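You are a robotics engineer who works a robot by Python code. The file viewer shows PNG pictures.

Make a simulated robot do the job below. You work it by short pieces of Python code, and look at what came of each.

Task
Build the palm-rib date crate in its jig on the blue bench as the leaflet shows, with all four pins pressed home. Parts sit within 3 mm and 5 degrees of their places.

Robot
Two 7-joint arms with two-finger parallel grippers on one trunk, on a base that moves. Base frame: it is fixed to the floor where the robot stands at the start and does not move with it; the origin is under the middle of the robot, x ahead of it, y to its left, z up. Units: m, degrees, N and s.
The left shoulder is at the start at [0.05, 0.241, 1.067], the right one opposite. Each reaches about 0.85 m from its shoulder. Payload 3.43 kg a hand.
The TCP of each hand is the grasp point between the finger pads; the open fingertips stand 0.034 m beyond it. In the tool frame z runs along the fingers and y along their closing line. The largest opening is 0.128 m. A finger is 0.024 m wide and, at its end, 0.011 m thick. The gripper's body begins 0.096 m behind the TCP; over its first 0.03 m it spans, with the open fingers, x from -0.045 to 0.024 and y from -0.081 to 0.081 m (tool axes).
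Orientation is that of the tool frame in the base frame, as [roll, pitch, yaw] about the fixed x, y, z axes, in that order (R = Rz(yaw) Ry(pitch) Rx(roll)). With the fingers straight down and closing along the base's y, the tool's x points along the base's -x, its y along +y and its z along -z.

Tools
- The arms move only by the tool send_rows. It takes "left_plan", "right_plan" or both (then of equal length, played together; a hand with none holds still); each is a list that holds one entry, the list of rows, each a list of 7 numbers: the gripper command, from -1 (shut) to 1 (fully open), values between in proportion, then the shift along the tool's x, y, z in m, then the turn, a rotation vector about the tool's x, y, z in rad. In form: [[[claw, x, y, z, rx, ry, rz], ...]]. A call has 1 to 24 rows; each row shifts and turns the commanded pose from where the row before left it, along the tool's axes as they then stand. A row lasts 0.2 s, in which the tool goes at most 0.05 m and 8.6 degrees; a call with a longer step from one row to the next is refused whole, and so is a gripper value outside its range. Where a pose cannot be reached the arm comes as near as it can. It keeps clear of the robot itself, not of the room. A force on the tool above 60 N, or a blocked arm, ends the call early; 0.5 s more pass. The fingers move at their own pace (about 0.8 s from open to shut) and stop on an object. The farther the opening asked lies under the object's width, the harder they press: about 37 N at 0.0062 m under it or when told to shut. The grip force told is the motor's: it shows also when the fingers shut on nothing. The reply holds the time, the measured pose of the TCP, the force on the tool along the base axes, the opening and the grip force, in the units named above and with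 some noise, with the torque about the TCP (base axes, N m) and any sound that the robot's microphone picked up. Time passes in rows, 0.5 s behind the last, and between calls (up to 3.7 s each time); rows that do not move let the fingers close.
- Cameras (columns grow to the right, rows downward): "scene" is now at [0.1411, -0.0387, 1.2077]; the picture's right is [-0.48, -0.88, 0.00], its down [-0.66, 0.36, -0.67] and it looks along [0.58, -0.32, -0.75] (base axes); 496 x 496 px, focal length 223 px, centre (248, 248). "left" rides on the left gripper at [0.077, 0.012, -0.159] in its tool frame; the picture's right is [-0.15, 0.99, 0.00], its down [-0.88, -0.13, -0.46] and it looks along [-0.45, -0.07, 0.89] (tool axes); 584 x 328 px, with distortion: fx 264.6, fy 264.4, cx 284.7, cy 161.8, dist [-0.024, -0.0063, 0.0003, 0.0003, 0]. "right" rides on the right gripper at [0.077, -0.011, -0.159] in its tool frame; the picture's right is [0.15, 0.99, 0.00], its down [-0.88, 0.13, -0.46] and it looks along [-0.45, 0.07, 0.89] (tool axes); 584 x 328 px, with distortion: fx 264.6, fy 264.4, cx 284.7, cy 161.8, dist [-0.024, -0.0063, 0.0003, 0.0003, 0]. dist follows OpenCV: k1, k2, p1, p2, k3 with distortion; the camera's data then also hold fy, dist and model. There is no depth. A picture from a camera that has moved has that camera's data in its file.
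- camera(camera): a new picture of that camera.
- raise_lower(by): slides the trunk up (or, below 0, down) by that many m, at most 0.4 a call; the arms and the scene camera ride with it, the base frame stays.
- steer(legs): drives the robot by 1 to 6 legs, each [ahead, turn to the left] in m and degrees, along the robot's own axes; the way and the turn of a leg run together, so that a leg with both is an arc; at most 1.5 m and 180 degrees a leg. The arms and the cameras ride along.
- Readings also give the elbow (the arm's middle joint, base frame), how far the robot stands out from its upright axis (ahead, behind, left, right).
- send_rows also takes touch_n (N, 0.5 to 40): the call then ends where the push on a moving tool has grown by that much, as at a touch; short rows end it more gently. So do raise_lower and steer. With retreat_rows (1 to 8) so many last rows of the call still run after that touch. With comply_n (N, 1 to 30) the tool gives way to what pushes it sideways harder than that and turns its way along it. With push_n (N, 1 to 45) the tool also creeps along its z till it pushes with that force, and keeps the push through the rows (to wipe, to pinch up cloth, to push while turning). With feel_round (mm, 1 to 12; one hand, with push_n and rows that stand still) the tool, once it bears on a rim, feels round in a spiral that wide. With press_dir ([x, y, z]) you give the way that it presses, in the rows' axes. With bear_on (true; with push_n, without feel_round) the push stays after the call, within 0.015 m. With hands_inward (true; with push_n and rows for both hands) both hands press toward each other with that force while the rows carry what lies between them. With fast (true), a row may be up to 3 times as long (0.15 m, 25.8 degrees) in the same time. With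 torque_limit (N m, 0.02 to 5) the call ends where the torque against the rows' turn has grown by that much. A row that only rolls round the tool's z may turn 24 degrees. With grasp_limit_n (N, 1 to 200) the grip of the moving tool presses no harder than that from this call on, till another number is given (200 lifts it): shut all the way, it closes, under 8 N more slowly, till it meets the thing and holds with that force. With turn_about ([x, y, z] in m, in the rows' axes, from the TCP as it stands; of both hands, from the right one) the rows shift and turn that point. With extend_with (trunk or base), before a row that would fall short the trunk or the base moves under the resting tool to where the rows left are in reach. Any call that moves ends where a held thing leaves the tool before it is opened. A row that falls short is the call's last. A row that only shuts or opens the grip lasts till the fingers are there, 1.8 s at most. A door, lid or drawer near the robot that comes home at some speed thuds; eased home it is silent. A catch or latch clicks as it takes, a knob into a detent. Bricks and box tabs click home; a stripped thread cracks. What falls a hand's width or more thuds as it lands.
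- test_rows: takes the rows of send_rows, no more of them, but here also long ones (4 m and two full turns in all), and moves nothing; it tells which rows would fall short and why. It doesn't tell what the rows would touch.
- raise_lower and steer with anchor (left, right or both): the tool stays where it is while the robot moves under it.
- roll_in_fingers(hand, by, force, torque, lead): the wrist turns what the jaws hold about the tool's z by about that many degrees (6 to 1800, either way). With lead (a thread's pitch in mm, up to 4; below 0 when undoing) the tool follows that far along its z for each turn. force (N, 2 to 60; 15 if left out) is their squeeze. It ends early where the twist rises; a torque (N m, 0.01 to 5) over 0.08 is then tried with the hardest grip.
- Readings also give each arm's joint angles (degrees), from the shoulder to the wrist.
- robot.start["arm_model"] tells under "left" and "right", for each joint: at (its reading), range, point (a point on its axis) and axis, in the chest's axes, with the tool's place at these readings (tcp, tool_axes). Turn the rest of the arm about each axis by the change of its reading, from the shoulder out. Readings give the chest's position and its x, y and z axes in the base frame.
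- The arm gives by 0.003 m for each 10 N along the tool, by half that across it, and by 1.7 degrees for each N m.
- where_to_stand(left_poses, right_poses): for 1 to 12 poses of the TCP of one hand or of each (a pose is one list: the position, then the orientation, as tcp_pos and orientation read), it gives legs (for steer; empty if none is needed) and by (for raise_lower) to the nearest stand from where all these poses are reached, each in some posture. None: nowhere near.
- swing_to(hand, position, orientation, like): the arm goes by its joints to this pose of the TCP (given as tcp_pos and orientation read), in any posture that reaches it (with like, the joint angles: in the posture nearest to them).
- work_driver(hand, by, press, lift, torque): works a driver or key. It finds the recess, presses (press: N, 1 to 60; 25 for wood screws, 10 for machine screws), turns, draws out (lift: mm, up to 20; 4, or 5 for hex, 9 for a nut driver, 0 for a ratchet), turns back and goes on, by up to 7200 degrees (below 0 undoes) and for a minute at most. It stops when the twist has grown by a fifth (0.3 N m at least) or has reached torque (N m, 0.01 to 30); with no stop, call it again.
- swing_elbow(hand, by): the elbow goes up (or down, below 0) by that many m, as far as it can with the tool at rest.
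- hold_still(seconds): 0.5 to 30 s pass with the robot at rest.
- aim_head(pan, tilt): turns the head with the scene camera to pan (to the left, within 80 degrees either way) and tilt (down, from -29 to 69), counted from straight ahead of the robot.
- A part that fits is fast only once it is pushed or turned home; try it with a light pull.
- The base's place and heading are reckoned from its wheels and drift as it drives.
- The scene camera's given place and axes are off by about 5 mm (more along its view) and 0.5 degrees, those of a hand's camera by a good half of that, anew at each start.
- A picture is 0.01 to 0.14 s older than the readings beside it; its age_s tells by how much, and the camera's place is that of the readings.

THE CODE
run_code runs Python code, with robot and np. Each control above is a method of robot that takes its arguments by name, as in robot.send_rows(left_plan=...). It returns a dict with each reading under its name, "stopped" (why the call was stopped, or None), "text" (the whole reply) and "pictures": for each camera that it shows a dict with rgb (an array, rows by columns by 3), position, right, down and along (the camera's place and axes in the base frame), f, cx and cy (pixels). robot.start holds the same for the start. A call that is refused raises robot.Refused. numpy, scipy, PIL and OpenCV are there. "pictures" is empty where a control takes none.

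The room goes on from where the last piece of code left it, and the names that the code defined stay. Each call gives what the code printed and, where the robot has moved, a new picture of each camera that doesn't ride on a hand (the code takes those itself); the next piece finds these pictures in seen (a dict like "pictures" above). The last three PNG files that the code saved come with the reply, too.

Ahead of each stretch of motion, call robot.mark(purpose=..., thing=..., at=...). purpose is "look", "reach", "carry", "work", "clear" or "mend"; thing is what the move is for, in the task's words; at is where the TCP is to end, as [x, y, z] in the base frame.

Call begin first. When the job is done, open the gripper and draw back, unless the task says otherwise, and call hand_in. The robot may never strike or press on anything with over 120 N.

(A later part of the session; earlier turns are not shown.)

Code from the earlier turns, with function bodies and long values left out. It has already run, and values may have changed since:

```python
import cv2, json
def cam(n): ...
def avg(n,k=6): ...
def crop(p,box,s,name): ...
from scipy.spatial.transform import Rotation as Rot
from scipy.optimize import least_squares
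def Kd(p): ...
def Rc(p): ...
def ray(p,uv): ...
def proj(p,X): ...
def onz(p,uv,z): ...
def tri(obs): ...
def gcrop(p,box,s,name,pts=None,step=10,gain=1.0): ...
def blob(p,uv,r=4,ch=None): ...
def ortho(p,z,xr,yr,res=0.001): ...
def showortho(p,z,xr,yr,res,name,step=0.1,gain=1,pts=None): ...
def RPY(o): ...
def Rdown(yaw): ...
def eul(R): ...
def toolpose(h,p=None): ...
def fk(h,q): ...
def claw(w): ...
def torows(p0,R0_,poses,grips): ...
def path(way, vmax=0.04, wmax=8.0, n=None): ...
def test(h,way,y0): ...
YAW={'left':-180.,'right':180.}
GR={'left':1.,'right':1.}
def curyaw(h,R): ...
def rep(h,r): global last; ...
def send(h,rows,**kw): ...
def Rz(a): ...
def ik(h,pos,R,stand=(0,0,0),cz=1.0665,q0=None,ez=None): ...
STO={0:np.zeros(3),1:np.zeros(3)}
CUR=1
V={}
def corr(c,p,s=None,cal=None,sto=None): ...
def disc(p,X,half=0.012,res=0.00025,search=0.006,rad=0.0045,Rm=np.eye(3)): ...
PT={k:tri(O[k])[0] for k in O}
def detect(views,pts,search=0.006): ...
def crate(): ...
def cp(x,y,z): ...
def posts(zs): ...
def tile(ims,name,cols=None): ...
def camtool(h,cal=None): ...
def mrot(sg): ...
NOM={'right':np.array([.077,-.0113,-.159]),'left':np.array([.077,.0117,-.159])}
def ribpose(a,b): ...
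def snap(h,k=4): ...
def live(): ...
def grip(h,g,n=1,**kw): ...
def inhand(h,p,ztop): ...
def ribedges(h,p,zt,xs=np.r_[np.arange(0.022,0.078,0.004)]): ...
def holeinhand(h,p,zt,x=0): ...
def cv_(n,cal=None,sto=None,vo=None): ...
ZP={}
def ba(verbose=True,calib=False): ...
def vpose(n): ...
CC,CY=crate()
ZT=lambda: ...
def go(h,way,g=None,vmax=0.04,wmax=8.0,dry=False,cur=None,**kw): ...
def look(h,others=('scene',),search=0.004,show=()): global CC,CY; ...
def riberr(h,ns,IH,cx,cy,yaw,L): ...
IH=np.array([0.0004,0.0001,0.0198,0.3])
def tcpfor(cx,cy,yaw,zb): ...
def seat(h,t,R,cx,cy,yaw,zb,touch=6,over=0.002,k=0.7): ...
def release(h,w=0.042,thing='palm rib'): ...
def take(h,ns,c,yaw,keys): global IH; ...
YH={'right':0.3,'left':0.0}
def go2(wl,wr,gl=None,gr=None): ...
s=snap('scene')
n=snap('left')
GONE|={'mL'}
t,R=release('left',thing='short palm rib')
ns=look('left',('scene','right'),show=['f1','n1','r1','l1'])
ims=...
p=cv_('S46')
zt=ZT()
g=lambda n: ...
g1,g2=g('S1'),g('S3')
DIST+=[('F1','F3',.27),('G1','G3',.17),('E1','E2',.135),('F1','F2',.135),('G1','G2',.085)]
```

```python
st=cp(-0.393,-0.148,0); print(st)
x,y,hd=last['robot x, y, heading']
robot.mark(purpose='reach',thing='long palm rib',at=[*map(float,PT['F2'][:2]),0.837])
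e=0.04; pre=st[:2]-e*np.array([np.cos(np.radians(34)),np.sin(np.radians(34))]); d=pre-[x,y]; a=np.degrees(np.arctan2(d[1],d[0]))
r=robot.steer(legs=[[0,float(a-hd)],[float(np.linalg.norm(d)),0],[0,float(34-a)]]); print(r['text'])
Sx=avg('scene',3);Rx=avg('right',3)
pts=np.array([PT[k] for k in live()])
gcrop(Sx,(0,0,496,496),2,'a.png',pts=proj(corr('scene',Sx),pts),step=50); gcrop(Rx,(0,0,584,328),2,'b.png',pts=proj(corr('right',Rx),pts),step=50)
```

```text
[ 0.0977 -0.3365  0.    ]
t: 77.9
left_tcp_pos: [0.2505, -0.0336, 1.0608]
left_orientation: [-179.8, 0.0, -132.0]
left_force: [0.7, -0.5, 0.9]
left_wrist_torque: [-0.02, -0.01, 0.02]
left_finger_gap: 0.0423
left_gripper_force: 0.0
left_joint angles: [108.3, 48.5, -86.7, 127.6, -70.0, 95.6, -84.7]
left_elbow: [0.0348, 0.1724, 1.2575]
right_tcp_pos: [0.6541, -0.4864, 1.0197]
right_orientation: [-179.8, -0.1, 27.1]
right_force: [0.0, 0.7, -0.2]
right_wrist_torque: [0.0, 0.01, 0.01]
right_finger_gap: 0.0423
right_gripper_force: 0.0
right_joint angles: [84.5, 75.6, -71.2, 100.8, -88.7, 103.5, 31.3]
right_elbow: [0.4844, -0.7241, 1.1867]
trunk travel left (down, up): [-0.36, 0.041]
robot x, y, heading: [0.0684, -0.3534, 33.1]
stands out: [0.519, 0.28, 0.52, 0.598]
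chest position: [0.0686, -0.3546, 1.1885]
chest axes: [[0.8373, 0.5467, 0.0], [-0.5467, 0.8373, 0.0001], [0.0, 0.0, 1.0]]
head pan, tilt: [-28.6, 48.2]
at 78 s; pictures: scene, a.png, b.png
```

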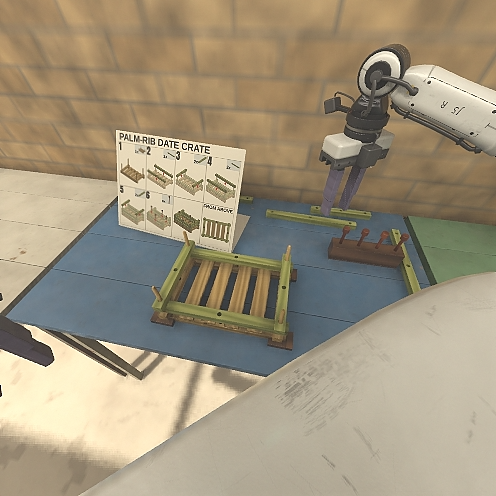

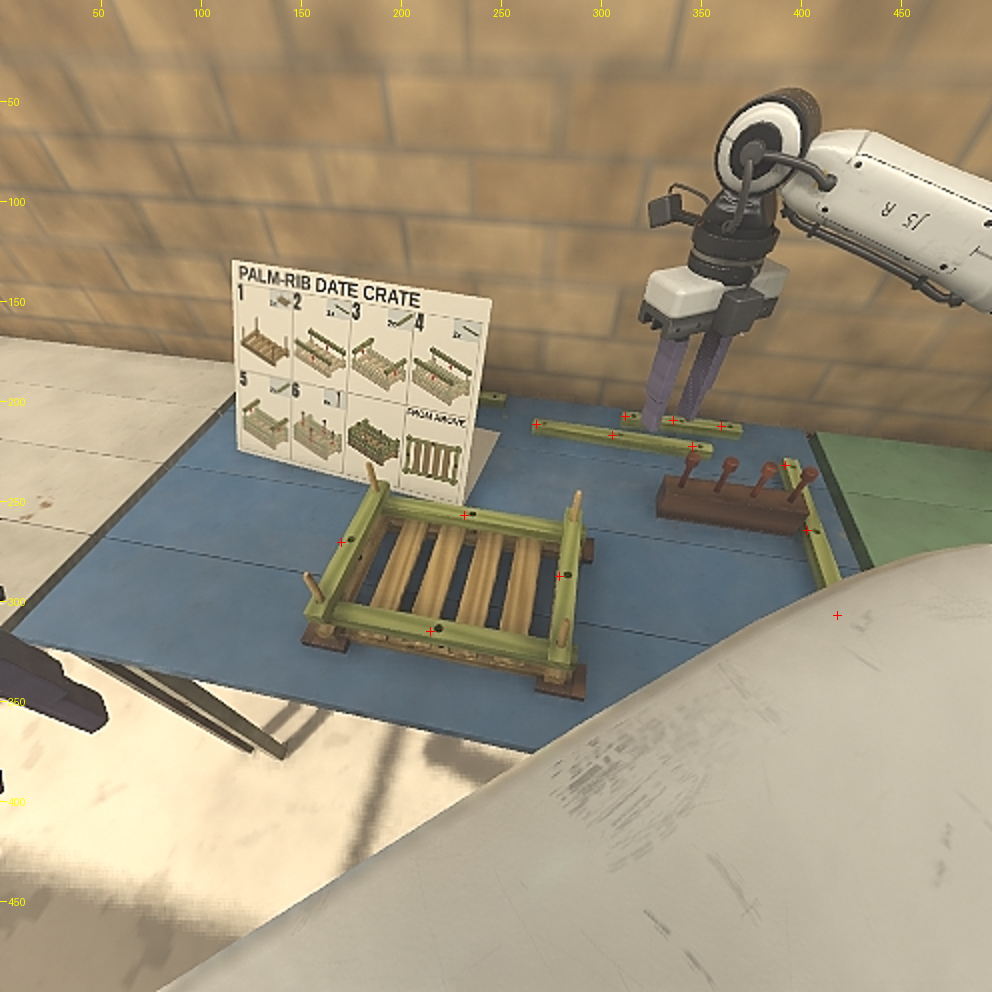

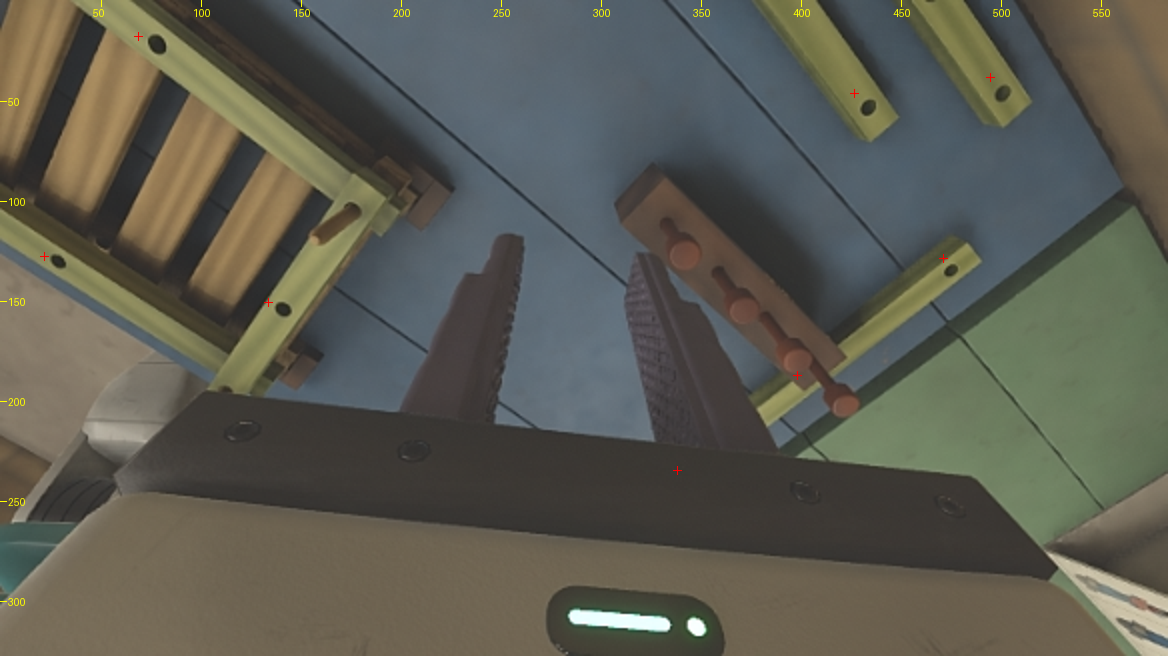

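```python
def rebase(o):
    # o: new frame -> present frame; afterwards everything is in the new frame
    global CUR,CC,CY
    Z=Rz(-np.degrees(o[2])); sh=np.array([o[0],o[1],0])
    for D_ in (PT,XP):
        for k in D_: D_[k]=Z@(D_[k]-sh)
    for s in list(STO): q=STO[s]; STO[s]=np.r_[(Z@(np.array([q[0],q[1],0])-sh))[:2],q[2]-o[2]]
    CUR=max(STO)+1; STO[CUR]=np.zeros(3); CC,CY=crate()
def register(pics,search=0.016):
    o=np.zeros(3)
    for sr in (search,0.004):
        A=[];B=[]; Z=Rz(-np.degrees(o[2]))
        for c,p in pics:
            for k in live():
                d=disc(corr(c,p),Z@(PT[k]-[o[0],o[1],0]),half=sr+0.009,search=sr)
                if d is not None: A.append(d[1]);B.append(PT[k])
        A=np.array(A);B=np.array(B)
        f=lambda o:((A@Rz(np.degrees(o[2])).T)[:,:2]+o[:2]-B[:,:2]).ravel()*1000
        s=least_squares(f,o,loss='cauchy' if sr<0.005 else 'soft_l1',x_scale=0.001); o=s.x; print('register',len(A),o,np.median(np.abs(s.fun)).round(2))
    rebase(o)
XP={}
p=cv_('S3'); XP['leafBR']=onz(p,((598.5)/2.6-.5,80+441/2.6-.5),ZT())
XP['leafTR'],e=tri([(cv_('S1'),(511.5/2.6-.5,60+69.5/2.6-.5)),(cv_('S3'),(553.5/2.6-.5,80+171.5/2.6-.5))]); print(XP,e)
register([('scene',Sx),('right',Rx)]); YAW['left']=-132; YAW['right']=27
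ns=look('right',show=['F1','F2','F3','G1','G2','G3','E1','E2','E3'])
print('robot in crate frame',Rz(-CY)@(np.r_[r['robot x, y, heading'][:2],0]-np.r_[CC,0]),r['robot x, y, heading'][2]-CY)
gcrop(V[ns[1]][2],(215,140,295,220),10,'a.png',step=5);gcrop(V[ns[1]][2],(320,215,420,275),10,'b.png',step=5);gcrop(V[ns[0]][2],(300,75,440,215),7,'c.png',gain=1.4)
```

```text
{'leafBR': array([ 0.6481, -0.2139,  0.7967]), 'leafTR': array([ 0.7882, -0.2468,  1.0615])} [array([-0.2,  0. ]), array([ 0.2, -0. ])]
register 17 [-0.0071  0.0039  0.0121] 0.37
register 17 [-0.0074  0.0037  0.0124] 0.35
crate [ 0.5082 -0.24    0.8267] -6.67 -6.56 0.2701 0.1698
n 486 median px 0.08 bad {('S18', 'F1'): 0.7, ('S18', 'G1'): 1.0}
E1 [ 0.4977 -0.7242  0.817 ] [0.74 0.7  0.63] 27
E2 [ 0.6321 -0.7396  0.8172] [0.77 0.76 0.66] 17
F2 [ 0.8249 -0.4809  0.8169] [0.78 0.76 0.68] 18
G2 [ 0.8733 -0.5953  0.8169] [0.85 0.82 0.68] 15
F1 [ 0.8452 -0.3475  0.8169] [0.82 0.75 0.69] 21
F3 [ 0.8057 -0.6145  0.8166] [0.71 0.74 0.66] 16
G1 [ 0.8808 -0.5106  0.8167] [0.85 0.8  0.68] 16
G3 [ 0.8648 -0.6798  0.8167] [0.77 0.8  0.67] 7
E3 [ 0.7667 -0.7547  0.8169] [0.77 0.92 0.72] 1
crate [ 0.5071 -0.24    0.8268] -6.58 -6.48 0.2701 0.1698
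{'R48': ['f1', 'n1', 'r1', 'F3', 'G3', 'E3'], 'S49': ['E2', 'F2', 'G2', 'f1', 'n1', 'r1', 'l1', 'F1', 'F3', 'G1', 'G3']}
robot in crate frame [-0.4229 -0.1627  0.    ] 39.651870886838836
at 78 s; pictures: a.png, b.png, c.png
```

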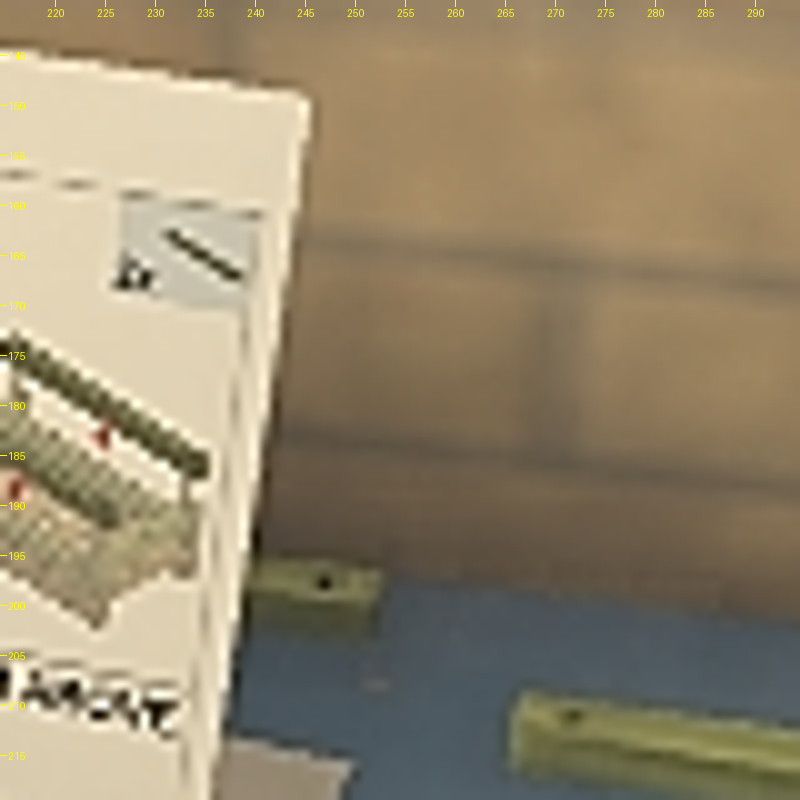

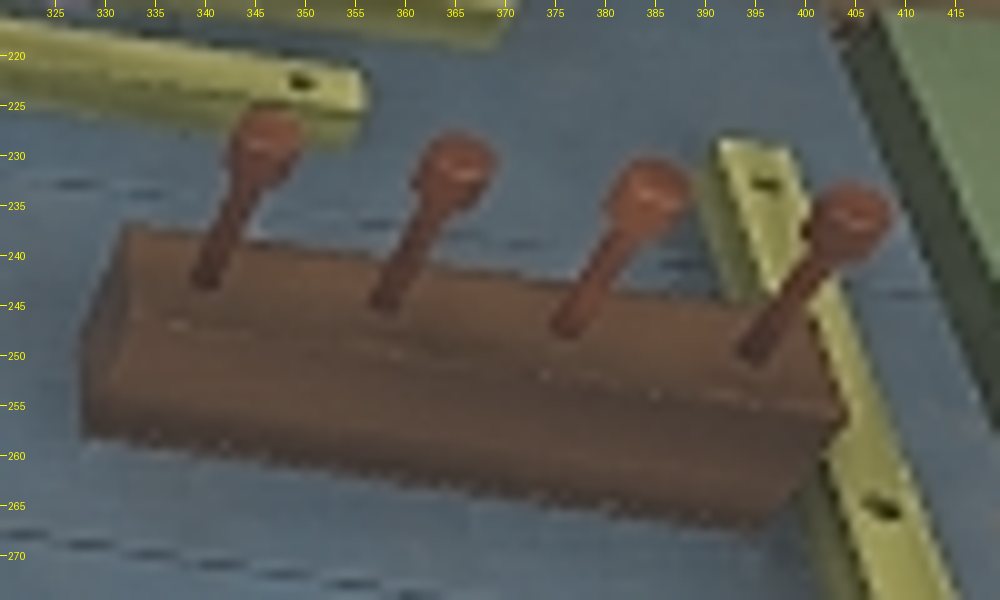

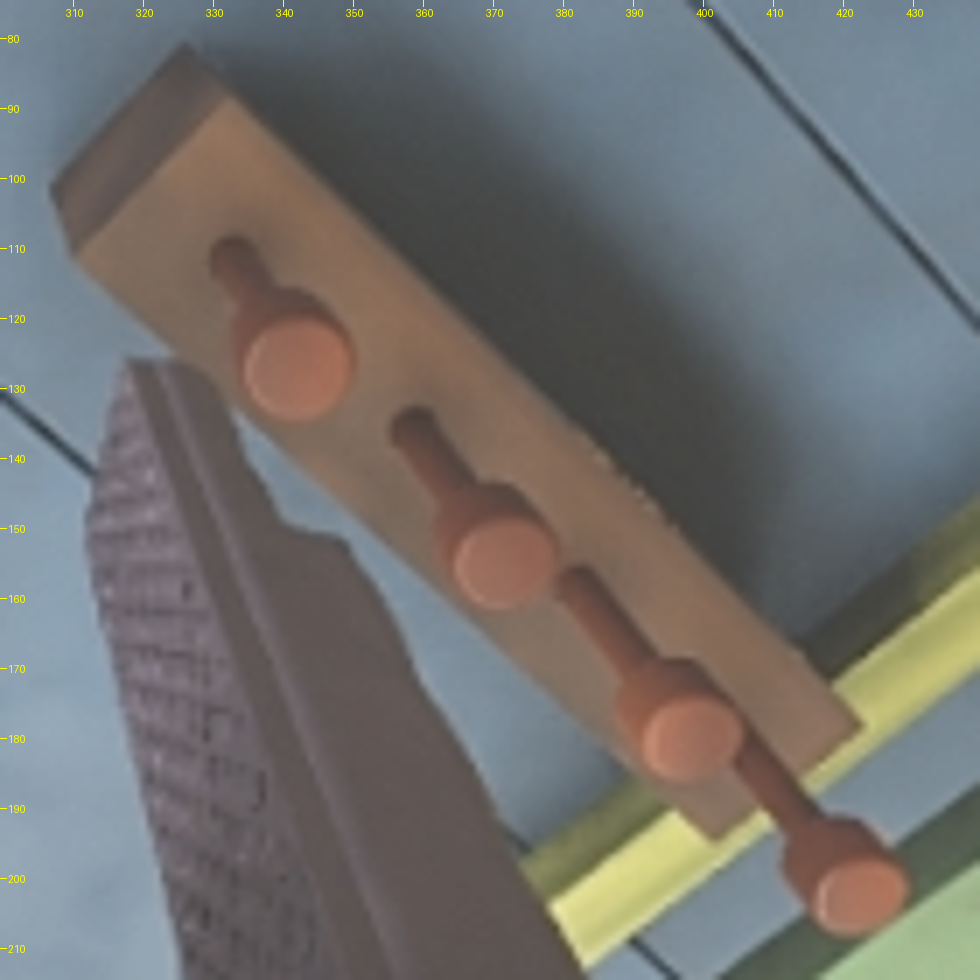

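```python
S,Rr=cv_('S49'),cv_('R48')
def cf(X): return Rz(-CY)@(np.asarray(X)-np.r_[CC,0])
for i,(a,b,c) in enumerate([((346.5,227.5),(342,127),(907,20)),((365.5,230),(371.3,154.7),(1014,50)),((384.8,232.6),(398.3,180),(1115,79)),((404.8,235.2),(422.3,202.5),(1212,106))]):
    X,e=tri([(S,a),(Rr,b),(cv_('R4'),(np.array(c)+.5)/2.2-.5)]); XP['p%d'%i]=X; print('pin',i,X,cf(X),e)
for a,b in [((340,242.5),(332.5,111.5)),((394.5,249.8),(404,179))]: print('pin foot',tri([(S,a),(Rr,b)]))
for a,b in [((332,237),(332,88)),((332.5,246),(310,111)),((404,256),(402,194.5))]: print('block top',tri([(S,a),(Rr,b)]))
PT['H3']=onz(S,(246.8,197.6),ZT()+.02); print('H3',PT['H3'],cf(PT['H3']))
XP['foot']=onz(S,(250,215.8),ZT()+.002); print('foot',cf(XP['foot']),'leaf',cf(XP['leafTR']),cf(XP['leafBR']))
print('leafTR',tri([(cv_('S1'),(511.5/2.6-.5,60+69.5/2.6-.5)),(cv_('S3'),(553.5/2.6-.5,80+171.5/2.6-.5)),(S,(245.5,149))]))
print('green bench corner',tri([(S,(408,216.5)),(Rr,(567,101))]), 'blue back edge',cf(onz(Rr,(561,93),ZT())),cf(onz(Rr,(512,8),ZT())))
g2=g('S49');g1=g('S3')
for d in np.arange(0.445,0.49,0.005):
    Y,Z=np.meshgrid(np.arange(-0.2,-0.02,0.002),np.arange(0.85,1.2,0.002)); G=np.r_[CC,0]+np.stack([np.full_like(Y,d),Y,Z],-1)@Rz(CY).T
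    a=[cv2.remap(gg,*np.moveaxis(proj(cv_(n),G).astype(np.float32),-1,0),cv2.INTER_LINEAR).ravel() for gg,n in((g1,'S3'),(g2,'S49'))]
    print(round(d,3),np.corrcoef(*a)[0,1].round(3),end=' | ')
print(); print('G',cf(PT['G2']),ribpose('G3','G1')-CY,'F',cf(PT['F2']),ribpose('F3','F1')-CY,'E',cf(PT['E2']),ribpose('E1','E3')-CY)
t,R=vpose('R48')
box=[t+R@[x,y,z] for x in(-.024,.024) for y in(-.0625,.0625) for z in(-.096,-.14)]
gcrop(S,(305,50,425,225),6,'a.png',pts=proj(S,np.array(box+[t+R@[0,0,-.236],t+R@NOM['right']])))
```

```text
pin 0 [ 0.6741 -0.5456  0.9114] [ 0.2008 -0.2846  0.9114] [array([ 0.2, -0. ]), array([ 0. , -0.1]), array([-0.5, -0. ])]
pin 1 [ 0.6681 -0.5946  0.9114] [ 0.2004 -0.3339  0.9114] [array([ 0.1, -0. ]), array([-0.2,  0. ]), array([-0.1, -0.3])]
pin 2 [ 0.6623 -0.6439  0.9114] [ 0.2003 -0.3836  0.9114] [array([ 0.4, -0.1]), array([-0.8, -0.2]), array([ 0.2, -0.6])]
pin 3 [ 0.6569 -0.6938  0.9114] [ 0.2006 -0.4337  0.9114] [array([ 0.5, -0.1]), array([-0.6, -0.1]), array([-0.4, -0.6])]
pin foot (array([ 0.6737, -0.5456,  0.852 ]), [array([-0.,  0.]), array([0., 0.])])
pin foot (array([ 0.6572, -0.695 ,  0.8524]), [array([ 0.2, -0.1]), array([-0.3, -0.3])])
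block top (array([ 0.696 , -0.5265,  0.8508]), [array([-0.1,  0. ]), array([0.1, 0.1])])
block top (array([ 0.6576, -0.5215,  0.8522]), [array([ 0.1, -0. ]), array([-0.1, -0.1])])
block top (array([ 0.6364, -0.7137,  0.8516]), [array([ 0.2, -0.1]), array([-0.2, -0.2])])
H3 [ 0.9208 -0.2511  0.8169] [0.4122 0.0362 0.8169]
foot [0.3297 0.0077 0.7989] leaf [0.2858 0.0123 1.0615] [0.143  0.0308 0.7967]
leafTR (array([ 0.7901, -0.2594,  1.0625]), [array([-0.3, -0.2]), array([ 0.1, -0.1]), array([0.1, 0.3])])
green bench corner (array([ 0.896 , -0.8577,  0.7855]), [array([-0.,  0.]), array([0.1, 0. ])]) blue back edge [ 0.4485 -0.538   0.7969] [ 0.4495 -0.3762  0.7969]
0.445 0.38 | 0.45 0.378 | 0.455 0.365 | 0.46 0.343 | 0.465 0.314 | 0.47 0.282 | 0.475 0.249 | 0.48 0.217 | 0.485 0.186 | 
G [ 0.4044 -0.3112  0.8169] 91.12668354135876 F [ 0.3432 -0.203   0.8169] 88.13129553399597 E [ 0.1812 -0.482   0.8172] 0.08725443654729759
at 78 s; pictures: a.png
```

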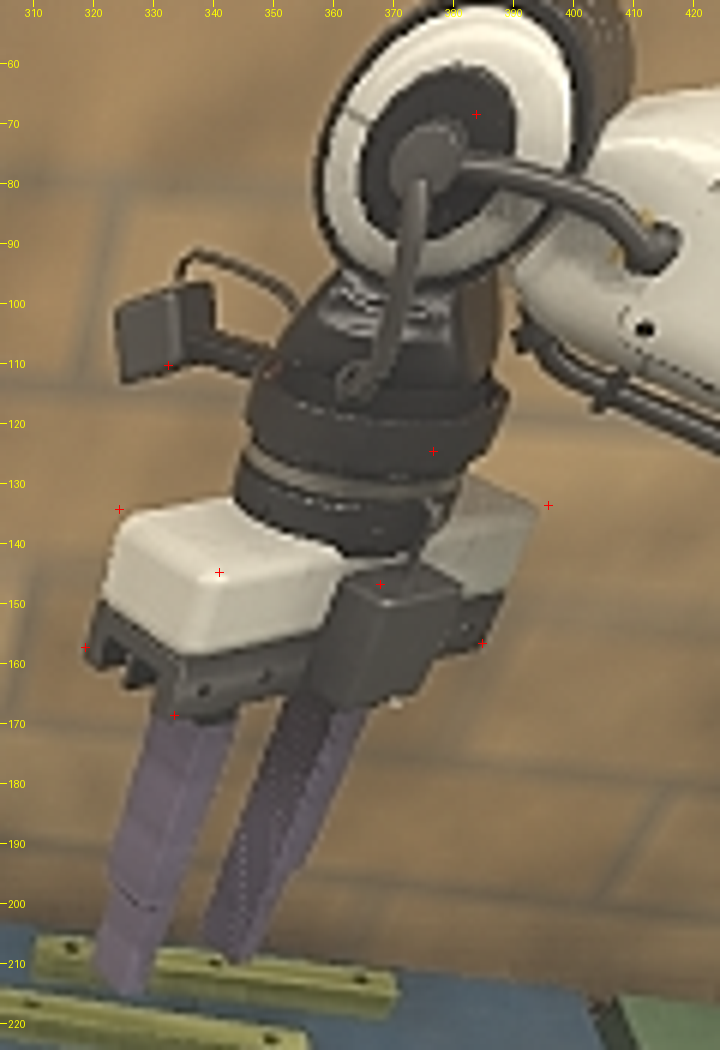

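```python
for d in np.arange(0.445,0.49,0.005):
    Y,Z=np.meshgrid(np.arange(-0.2,0.15,0.002),np.arange(1.1,1.25,0.002)); G=np.r_[CC,0]+np.stack([np.full_like(Y,d),Y,Z],-1)@Rz(CY).T
    a=[cv2.remap(gg,*np.moveaxis(proj(cv_(n),G).astype(np.float32),-1,0),cv2.INTER_LINEAR).ravel() for gg,n in((g1,'S3'),(g2,'S49'))]
    print(round(d,3),np.corrcoef(*a)[0,1].round(3),end=' | ')
print()
def Rt(yaw,roll=0,lean=0):
    # roll about the rib's axis (tool x), then lean about the closing line (tool y)
    return Rdown(yaw)@Rot.from_euler('x',roll,degrees=True).as_matrix()@Rot.from_euler('y',lean,degrees=True).as_matrix()
print(Rt(90,9,0)[:,2],Rt(90,0,30)[:,2])
c=cp(-.392,-.137,0); st=(c[0],c[1],33.1); q0=[80,50,-70,80,-80,90,0]
def show(nm,pos,R,st,ez=1.14): print(nm,*ik('right',pos,R,st,cz=1.187,q0=q0,ez=ez))
show('E',cp(.153,-.482,.837),Rt(CY),st);show('Eup',cp(.153,-.482,.98),Rt(CY),st)
show('F',cp(.343,-.203,.837),Rt(CY+88),st)
show('G',cp(.40,-.311,.837),Rt(CY+91,-9),st)
for nm,x,y,yw in(('N',-.085,0,90),('Far',.085,0,90),('R',0,-.135,0),('L',0,.135,0)):
    show(nm,cp(x,y,.985),Rt(CY+yw),st);show(nm+'pin',cp(x,y,1.06),Rt(CY+yw),st,1.2)
show('p3',cp(.2,-.434,.925),Rt(CY+90),st);show('p3up',cp(.2,-.434,1.0),Rt(CY+90),st)
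for hd in (55,60,65):
    R=Rt(CY+90,-9,30); show('H%d'%hd,cp(.412,.121,.81)-R[:,2]*0.027,R,(c[0],c[1],hd),1.1)
```

```text
0.445 0.618 | 0.45 0.645 | 0.455 0.664 | 0.46 0.673 | 0.465 0.67 | 0.47 0.655 | 0.475 0.629 | 0.48 0.595 | 0.485 0.557 | 
[-0.1564  0.     -0.9877] [ 0.     0.5   -0.866]
E [ 105.  119. -118.  102. -100.   77.   25.] 0.0 [ 0.321 -0.81   1.142]
Eup [109. 119. -94. 105. -96. 105.  25.] 0.0 [ 0.322 -0.81   1.142]
F [ 75.  56. -87.  54. -91.  77. -51.] 0.0 [ 0.563 -0.614  1.139]
G [ 71.  64. -84.  47. -92.  68. -68.] 0.0 [ 0.546 -0.652  1.139]
N [ 79.  30. -72. 126. -91. 106.  44.] 0.0 [ 0.581 -0.473  1.14 ]
Npin [ 91.  29. -69. 122. -77. 108.  45.] 0.0 [ 0.583 -0.466  1.2  ]
Far [ 77.  42. -67. 104. -96. 106.   8.] 0.0 [ 0.581 -0.539  1.141]
Farpin [ 92.  42. -72. 100. -85. 108.   9.] 0.0 [ 0.585 -0.535  1.2  ]
R [ 67.  65. -57. 138. -87. 105. 110.] 0.0 [ 0.542 -0.66   1.141]
Rpin [ 92.  65. -67. 134. -71. 107. 112.] 0.0 [ 0.549 -0.653  1.201]
L [  80.   15.  -70.   87. -101.  106.  108.] 0.0 [ 0.561 -0.393  1.141]
Lpin [ 91.  14. -72.  83. -91. 109. 109.] 0.0 [ 0.563 -0.388  1.201]
p3 [ 115.  110. -111.   99.  -98.   94.  -60.] 0.0 [ 0.374 -0.797  1.144]
p3up [ 121.  108. -102.   99.  -97.  108.  -59.] 0.0 [ 0.387 -0.793  1.145]
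H55 [ 59.  57. -62.  39. -80.  54. -61.] 0.0 [ 0.626 -0.441  1.1  ]
H60 [ 48.  66. -52.  46. -80.  53. -59.] 0.0 [ 0.632 -0.45   1.102]
H65 [ 29.  72. -34.  51. -80.  52. -58.] 0.0 [ 0.634 -0.452  1.103]
at 78 s; pictures: none, as the robot has not moved
```

```python
robot.mark(purpose='reach',thing='long palm rib',at=[*map(float,PT['F2'][:2]),0.837])
r=robot.steer(legs=[[0.04,0]]); print(r['stopped'],r['robot x, y, heading'])
register([('scene',avg('scene',3)),('right',avg('right',3))],0.008)
ns=look('right',('scene','left'),show=['F2','H3']); print('robot',cf(np.r_[r['robot x, y, heading'][:2],0]))
F=PT['F2'].copy(); yF=ribpose('F3','F1')
r=go('right',[[F[0]-.03,F[1],0.97,yF-10],[F[0],F[1],0.91,yF],[F[0],F[1],0.87,yF]])
ns=look('right',show=['F1','F2','F3','G1','G2','G3']); print(vpose(ns[0])[0],ribpose('F3','F1'))
crop(V[ns[0]][2],(0,0,584,328),2,'a.png')
```

```text
None [0.1034, -0.3335, 32.9]
register 18 [-0.0007  0.     -0.0002] 0.67
register 18 [-0.0007 -0.0002 -0.0002] 0.56
crate [ 0.5078 -0.2398  0.8268] -6.57 -6.47 0.2701 0.1698
n 507 median px 0.078 bad {('S18', 'F1'): 0.7, ('S18', 'G1'): 1.0}
F2 [ 0.8255 -0.4804  0.817 ] [0.7  0.67 0.67] 19
crate [ 0.5077 -0.2397  0.8269] -6.57 -6.47 0.2701 0.1698
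{'R50': ['G2', 'f1', 'n1', 'r1', 'F3', 'G3', 'E3'], 'S51': ['E2', 'F2', 'G2', 'f1', 'n1', 'r1', 'l1', 'F1', 'F3', 'G3', 'E3'], 'L52': ['f1', 'n1', 'l1']}
robot [-0.3909 -0.1392  0.    ]
t 81.5 stop None | tcp [ 0.8246 -0.48    0.8682] [179.88  -0.14  81.2 ] read [0.8238, -0.4808, 0.8682] F [-0.1, -0.7, -0.1] T [0.01, 0.02, -0.05] gap 0.0423 0.1 
   q [72.0, 57.6, -75.4, 57.4, -97.6, 84.0, -49.2] elbow [0.556, -0.6238, 1.1383] chest [0.1019, -0.3323, 1.1886]
n 519 median px 0.078 bad {('S18', 'F1'): 0.7, ('S18', 'G1'): 1.0}
F2 [ 0.826  -0.4807  0.8169] [0.53 0.53 0.67] 20
G2 [ 0.8738 -0.5949  0.8172] [0.56 0.57 0.66] 18
F1 [ 0.8461 -0.3473  0.817 ] [0.63 0.53 0.68] 23
F3 [ 0.8067 -0.6144  0.8166] [0.53 0.53 0.64] 19
G1 [ 0.8816 -0.5103  0.8169] [0.66 0.59 0.68] 16
G3 [ 0.8658 -0.6796  0.8168] [0.58 0.59 0.66] 10
crate [ 0.5079 -0.2398  0.8269] -6.57 -6.48 0.2701 0.1698
{'R53': ['F2'], 'S54': ['E2', 'G2', 'f1', 'n1', 'r1', 'l1', 'F1', 'F3', 'G3', 'E3', 'H3']}
[ 0.8241 -0.4795  0.8681] 81.61001193043543
at 81 s; pictures: scene, a.png
```

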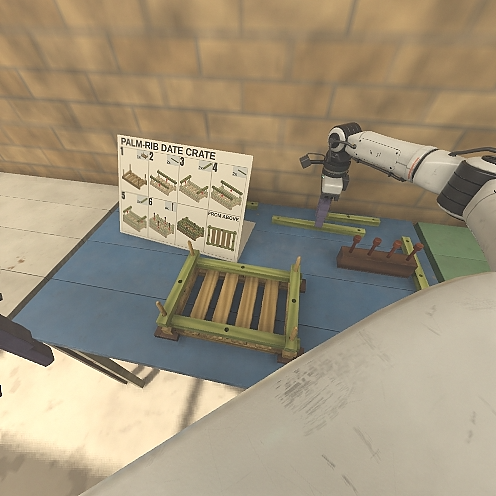

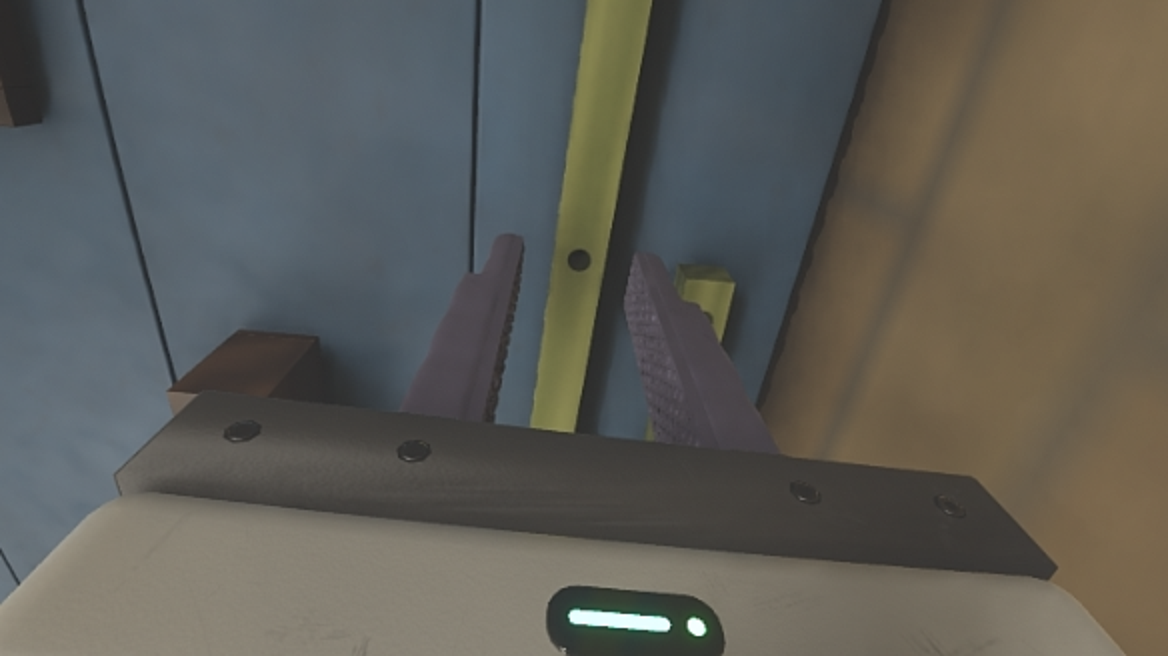

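```python
F=PT['F2'].copy(); yF=ribpose('F3','F1'); YH['right']=0.33
n=take('right',ns,F,yF,['F1','F2','F3'])
tg=tcpfor(.085,0,CY+90,ZT()+0.146)
robot.mark(purpose='carry',thing='long palm rib',at=[*map(float,tg[:2]),0.917])
r=go('right',[[F[0]-.003,F[1],0.90,yF],[*cp(.27,-.195,.99),yF],[*cp(.13,-.13,1.0),CY+90],tg])
ns=look('right',('scene','left')); t,R=riberr('right',ns,IH,.085,0,CY+90,.135)
gcrop(V[ns[1]][2],(140,190,340,370),5,'a.png');gcrop(V[ns[0]][2],(0,0,584,328),2,'b.png',pts=proj(cv_(ns[0]),posts([ZT()+.132])),step=50)
```

```text
t 83.2 stop None | tcp [ 0.8256 -0.4808  0.8384] [-180.    -0.2   82.4] read [0.827, -0.4805, 0.8379] F [-0.4, 0.9, 0.8] T [-0.03, -0.03, 0.0] gap 0.0217 37.3 
   q [69.2, 55.5, -75.8, 53.5, -97.4, 80.6, -52.2] elbow [0.5614, -0.6149, 1.1255] chest [0.102, -0.3323, 1.1885]
in hand (array([-0.0007,  0.0001,  0.0212]), np.float64(5.16)) (np.float64(0.8), np.float64(-0.01), np.float64(22.3), np.float64(0.04))
t 86.3 stop None | tcp [ 0.5949 -0.2463  0.9828] [180.     0.25  83.74] read [0.5929, -0.2468, 0.9832] F [0.2, -0.3, -0.8] T [0.0, -0.04, 0.01] gap 0.0217 36.9 
   q [84.3, 43.1, -76.8, 102.6, -92.0, 100.2, 8.3] elbow [0.5845, -0.5413, 1.1658] chest [0.1017, -0.332, 1.1872]
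n 533 median px 0.078 bad {('S18', 'F1'): 0.7, ('S18', 'G1'): 1.0}
crate [ 0.5079 -0.2396  0.8269] -6.59 -6.49 0.2701 0.1698
{'R56': ['n1'], 'S57': ['E2', 'G2', 'f1', 'n1', 'r1', 'l1', 'G1', 'G3', 'E3', 'H3'], 'L58': ['f1', 'n1', 'l1']}
hand: centre err [2.6 2.4] yaw err -0.03 bottom over tips 12.6 tilt [180.     0.25  83.74] read-vis [-2.1 -0.7  0.5]
   S57 -0.135 [2.2 2.7]
   S57 0.135 [3.2 2.3]
   L58 0.135 [3.9 2. ]
at 86 s; pictures: scene, a.png, b.png
```

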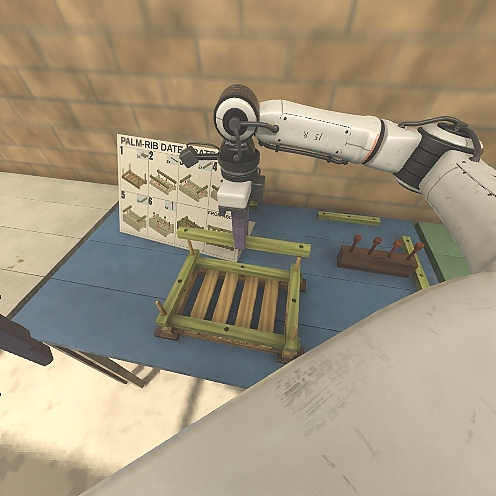

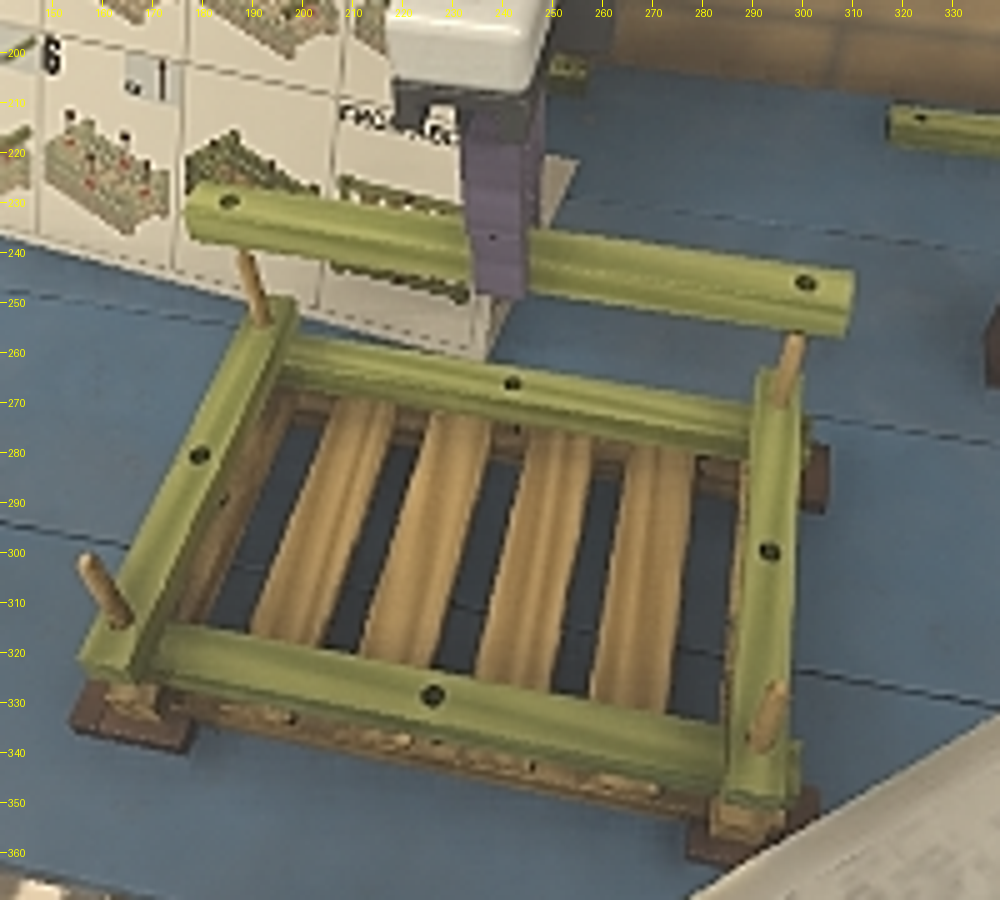

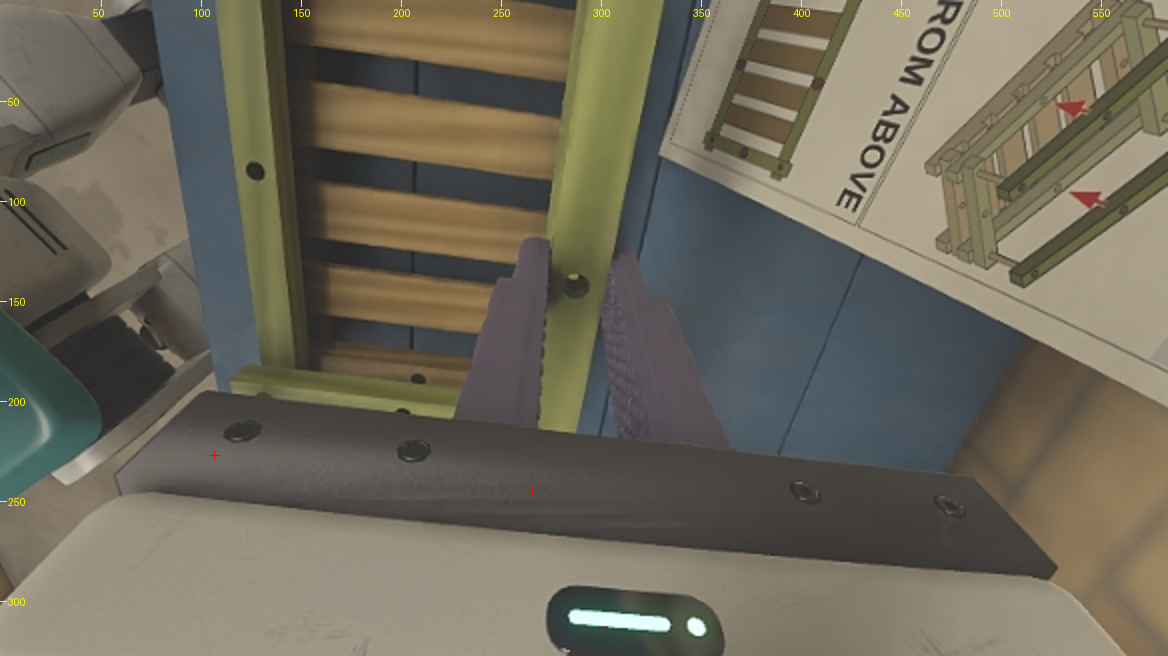

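```python
IH[3]=0.55
r=seat('right',t,R,.085,0,CY+90,ZT()+0.08,k=0.9)
s=snap('scene'); n=snap('right')
gcrop(V[s][2],(140,190,340,370),5,'a.png')
```

```text
t 89.4 stop None | tcp [ 0.5925 -0.2494  0.918 ] [-179.86   -0.2    83.77] read [0.5927, -0.2513, 0.9182] F [0.0, 2.8, -0.4] T [0.03, 0.0, 0.05] gap 0.0217 37.4 
   q [77.6, 44.5, -79.9, 103.7, -98.2, 93.2, 7.6] elbow [0.5779, -0.5497, 1.1384] chest [0.1015, -0.3318, 1.1872]
wanted z 0.9182
at 89 s; pictures: scene, a.png
```

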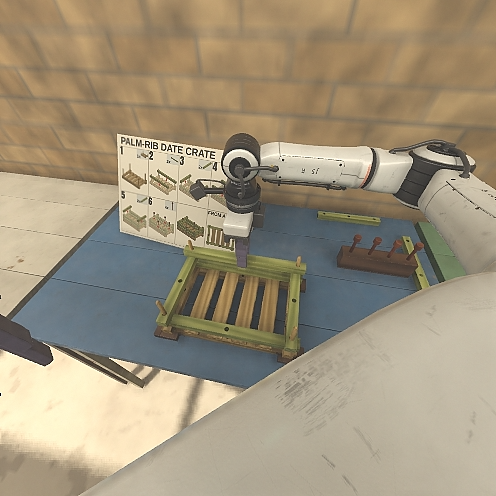

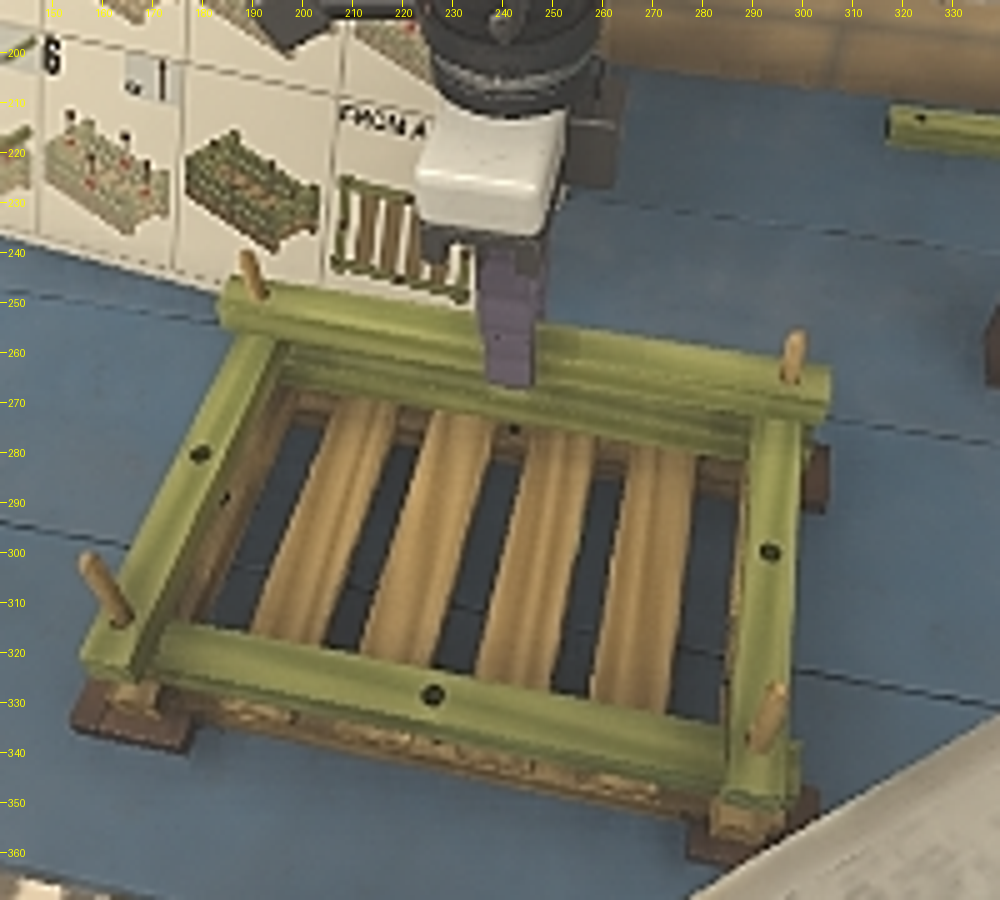

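```python
GONE|={'f1'}; detect([n,s],live(),0.003)
t,R=release('right',thing='long palm rib')
PT['f2']=cp(.085,0,ZT()+.10); ZP['f2']=.08
yE=ribpose('E1','E3'); E=PT['E2']-0.028*Rz(yE)[:,0]
robot.mark(purpose='reach',thing='long palm rib',at=[*map(float,E[:2]),0.837])
r=go('right',[[t[0],t[1]-.005,0.965,YAW['right']-2],[0.592,-0.33,0.995,66],[0.60,-0.68,0.98,3],[E[0],E[1],0.915,yE],[E[0],E[1],0.875,yE]])
ns=look('right',('scene','left'),show=['E1','E2','E3','f2']); print(vpose(ns[0])[0],ribpose('E1','E3'),cf(PT['f2']))
crop(V[ns[0]][2],(0,0,584,328),2,'a.png')
```

```text
t 94.1 stop None | tcp [ 0.6054 -0.7367  0.8763] [-179.85    0.09   -6.43] read [0.6045, -0.7366, 0.8763] F [0.2, 0.0, 0.2] T [-0.04, 0.0, -0.01] gap 0.0424 0.1 
   q [77.6, 116.8, -97.7, 103.4, -88.7, 70.6, 25.5] elbow [0.3323, -0.8126, 1.2138] chest [0.1015, -0.3319, 1.1883]
n 555 median px 0.079 bad {('S18', 'F1'): 0.7, ('S18', 'G1'): 1.0, ('S54', 'H3'): 0.8}
E1 [ 0.4984 -0.7237  0.8171] [0.43 0.4  0.63] 27
E2 [ 0.6328 -0.7391  0.8174] [0.45 0.43 0.64] 22
E3 [ 0.7674 -0.755   0.8168] [0.5  0.52 0.66] 7
f2 [ 0.5926 -0.2498  0.8971] [0.58 0.4  0.69] 2
crate [ 0.508  -0.2395  0.8269] -6.6 -6.51 0.2701 0.1698
{'R61': ['E2'], 'S62': ['G2', 'n1', 'r1', 'l1', 'G1', 'G3', 'E3', 'H3', 'f2'], 'L63': ['n1', 'l1', 'f2']}
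[ 0.6058 -0.7371  0.8762] -6.63886809299666 [ 0.0852 -0.0006  0.8971]
at 94 s; pictures: scene, a.png
```

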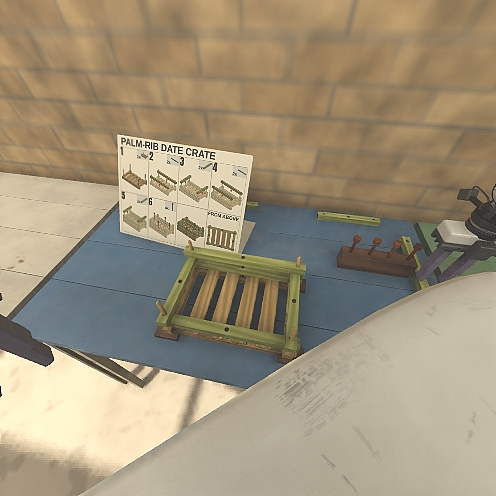

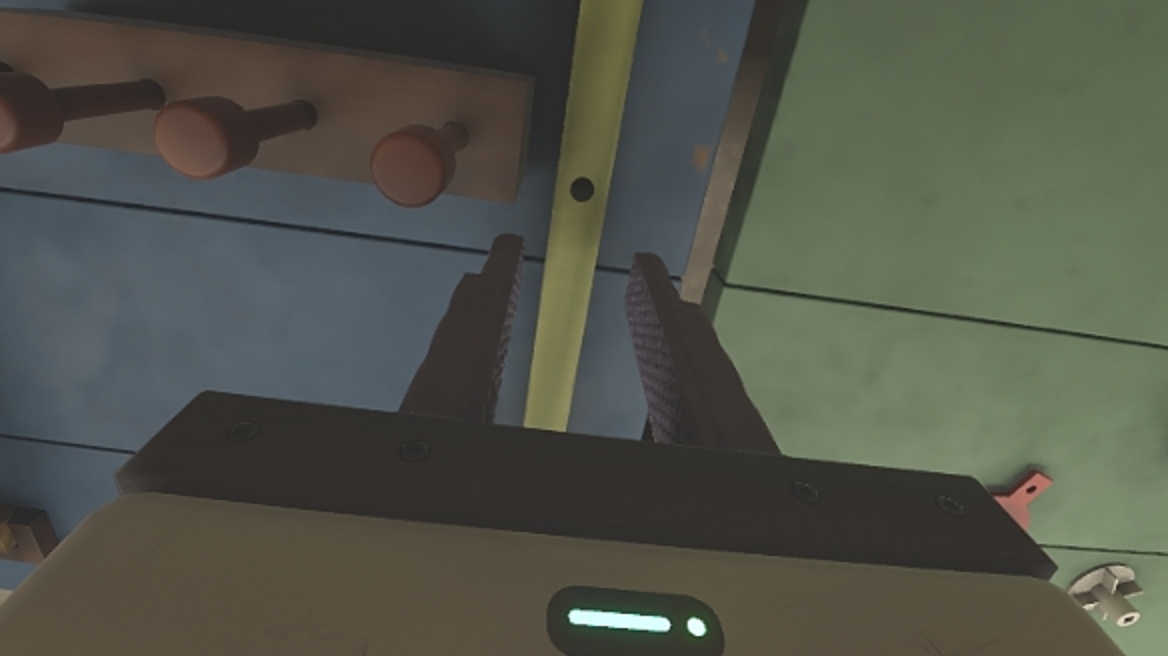

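```python
def take(h,ns,c,yaw,keys,off=0):
    global IH
    t,R=vpose(ns[0]); c=c-off*Rz(yaw)[:,0]; P_=path([[*t,curyaw(h,R)],[c[0],c[1],ZT()+0.039,yaw+YH[h]]],0.02)
    r=send(h,torows(t,R,P_,[GR[h]]*len(P_))+[[-1,0,0,0,0,0,0]]); GR[h]=-1; GONE.update(keys)
    assert not r['stopped'] and 0.019<r[h+'_finger_gap']<0.024
    n=snap(h); p=V[n][2]
    zt=(toolpose(h,p)[0][2]+r[h+'_tcp_pos'][2])/2-ZT()-0.02
    hh=holeinhand(h,p,zt,off); e=ribedges(h,p,zt); print('in hand',hh,e)
    IH=np.r_[hh[0],YH[h]]; return n
yE=ribpose('E1','E3')
n=take('right',ns,PT['E2'].copy(),yE,['E1','E2','E3'],0.028)
tg=tcpfor(-.085,0,CY+90,ZT()+0.146)
robot.mark(purpose='carry',thing='long palm rib',at=[*map(float,tg[:2]),0.917])
r=go('right',[[E[0],E[1],0.955,yE],[*cp(.14,-.44,.995),yE+5],[*cp(.075,-.21,1.0),CY+48],[*cp(-.02,-.07,1.0),CY+78],tg])
ns=look('right',('scene','left')); print(holeinhand('right',V[ns[0]][2],IH[2],.028),ribedges('right',V[ns[0]][2],IH[2])); t,R=riberr('right',ns,IH,-.085,0,CY+90,.135)
gcrop(V[ns[1]][2],(120,190,340,370),5,'a.png');gcrop(V[ns[0]][2],(0,0,584,328),2,'b.png',pts=proj(cv_(ns[0]),posts([ZT()+.132])),step=50)
```

```text
t 96.1 stop None | tcp [ 0.6069 -0.7361  0.8366] [179.63  -0.08  -6.48] read [0.605, -0.7362, 0.8354] F [-0.2, -0.4, 0.2] T [0.04, 0.07, -0.01] gap 0.0212 37.0 
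   q [75.8, 113.4, -103.8, 101.3, -90.0, 62.8, 26.9] elbow [0.3483, -0.8079, 1.2074] chest [0.1015, -0.332, 1.1883]
in hand (array([0.0263, 0.0003, 0.019 ]), np.float64(5.16)) (np.float64(0.26), np.float64(0.1), np.float64(22.2), np.float64(0.04))
t 100.1 stop None | tcp [ 0.4179 -0.2554  0.983 ] [179.9   -0.05  84.13] read [0.4178, -0.2562, 0.9811] F [0.1, 0.3, -0.4] T [-0.01, 0.01, -0.05] gap 0.0212 37.2 
   q [85.4, 35.6, -79.3, 131.2, -87.6, 98.5, 44.4] elbow [0.5853, -0.5031, 1.1749] chest [0.102, -0.3326, 1.1906]
n 565 median px 0.079 bad {('S18', 'F1'): 0.7, ('S18', 'G1'): 1.0, ('S54', 'H3'): 0.8}
crate [ 0.508  -0.2394  0.827 ] -6.6 -6.51 0.2701 0.1698
{'R65': ['G1', 'f2'], 'S66': ['G2', 'n1', 'r1', 'l1', 'G1', 'G3'], 'L67': ['n1', 'f2']}
None (np.float64(0.2), np.float64(-0.05), np.float64(22.6), np.float64(0.05))
hand: centre err [-2.8  0.6] yaw err 0.35 bottom over tips 15.0 tilt [179.91  -0.05  84.1 ] read-vis [ 0.  -0.9 -2. ]
   S66 -0.135 [-1.   0.6]
   S66 0.135 [-3.6  0.8]
   L67 0.135 [-3.4  0.9]
at 100 s; pictures: scene, a.png, b.png
```

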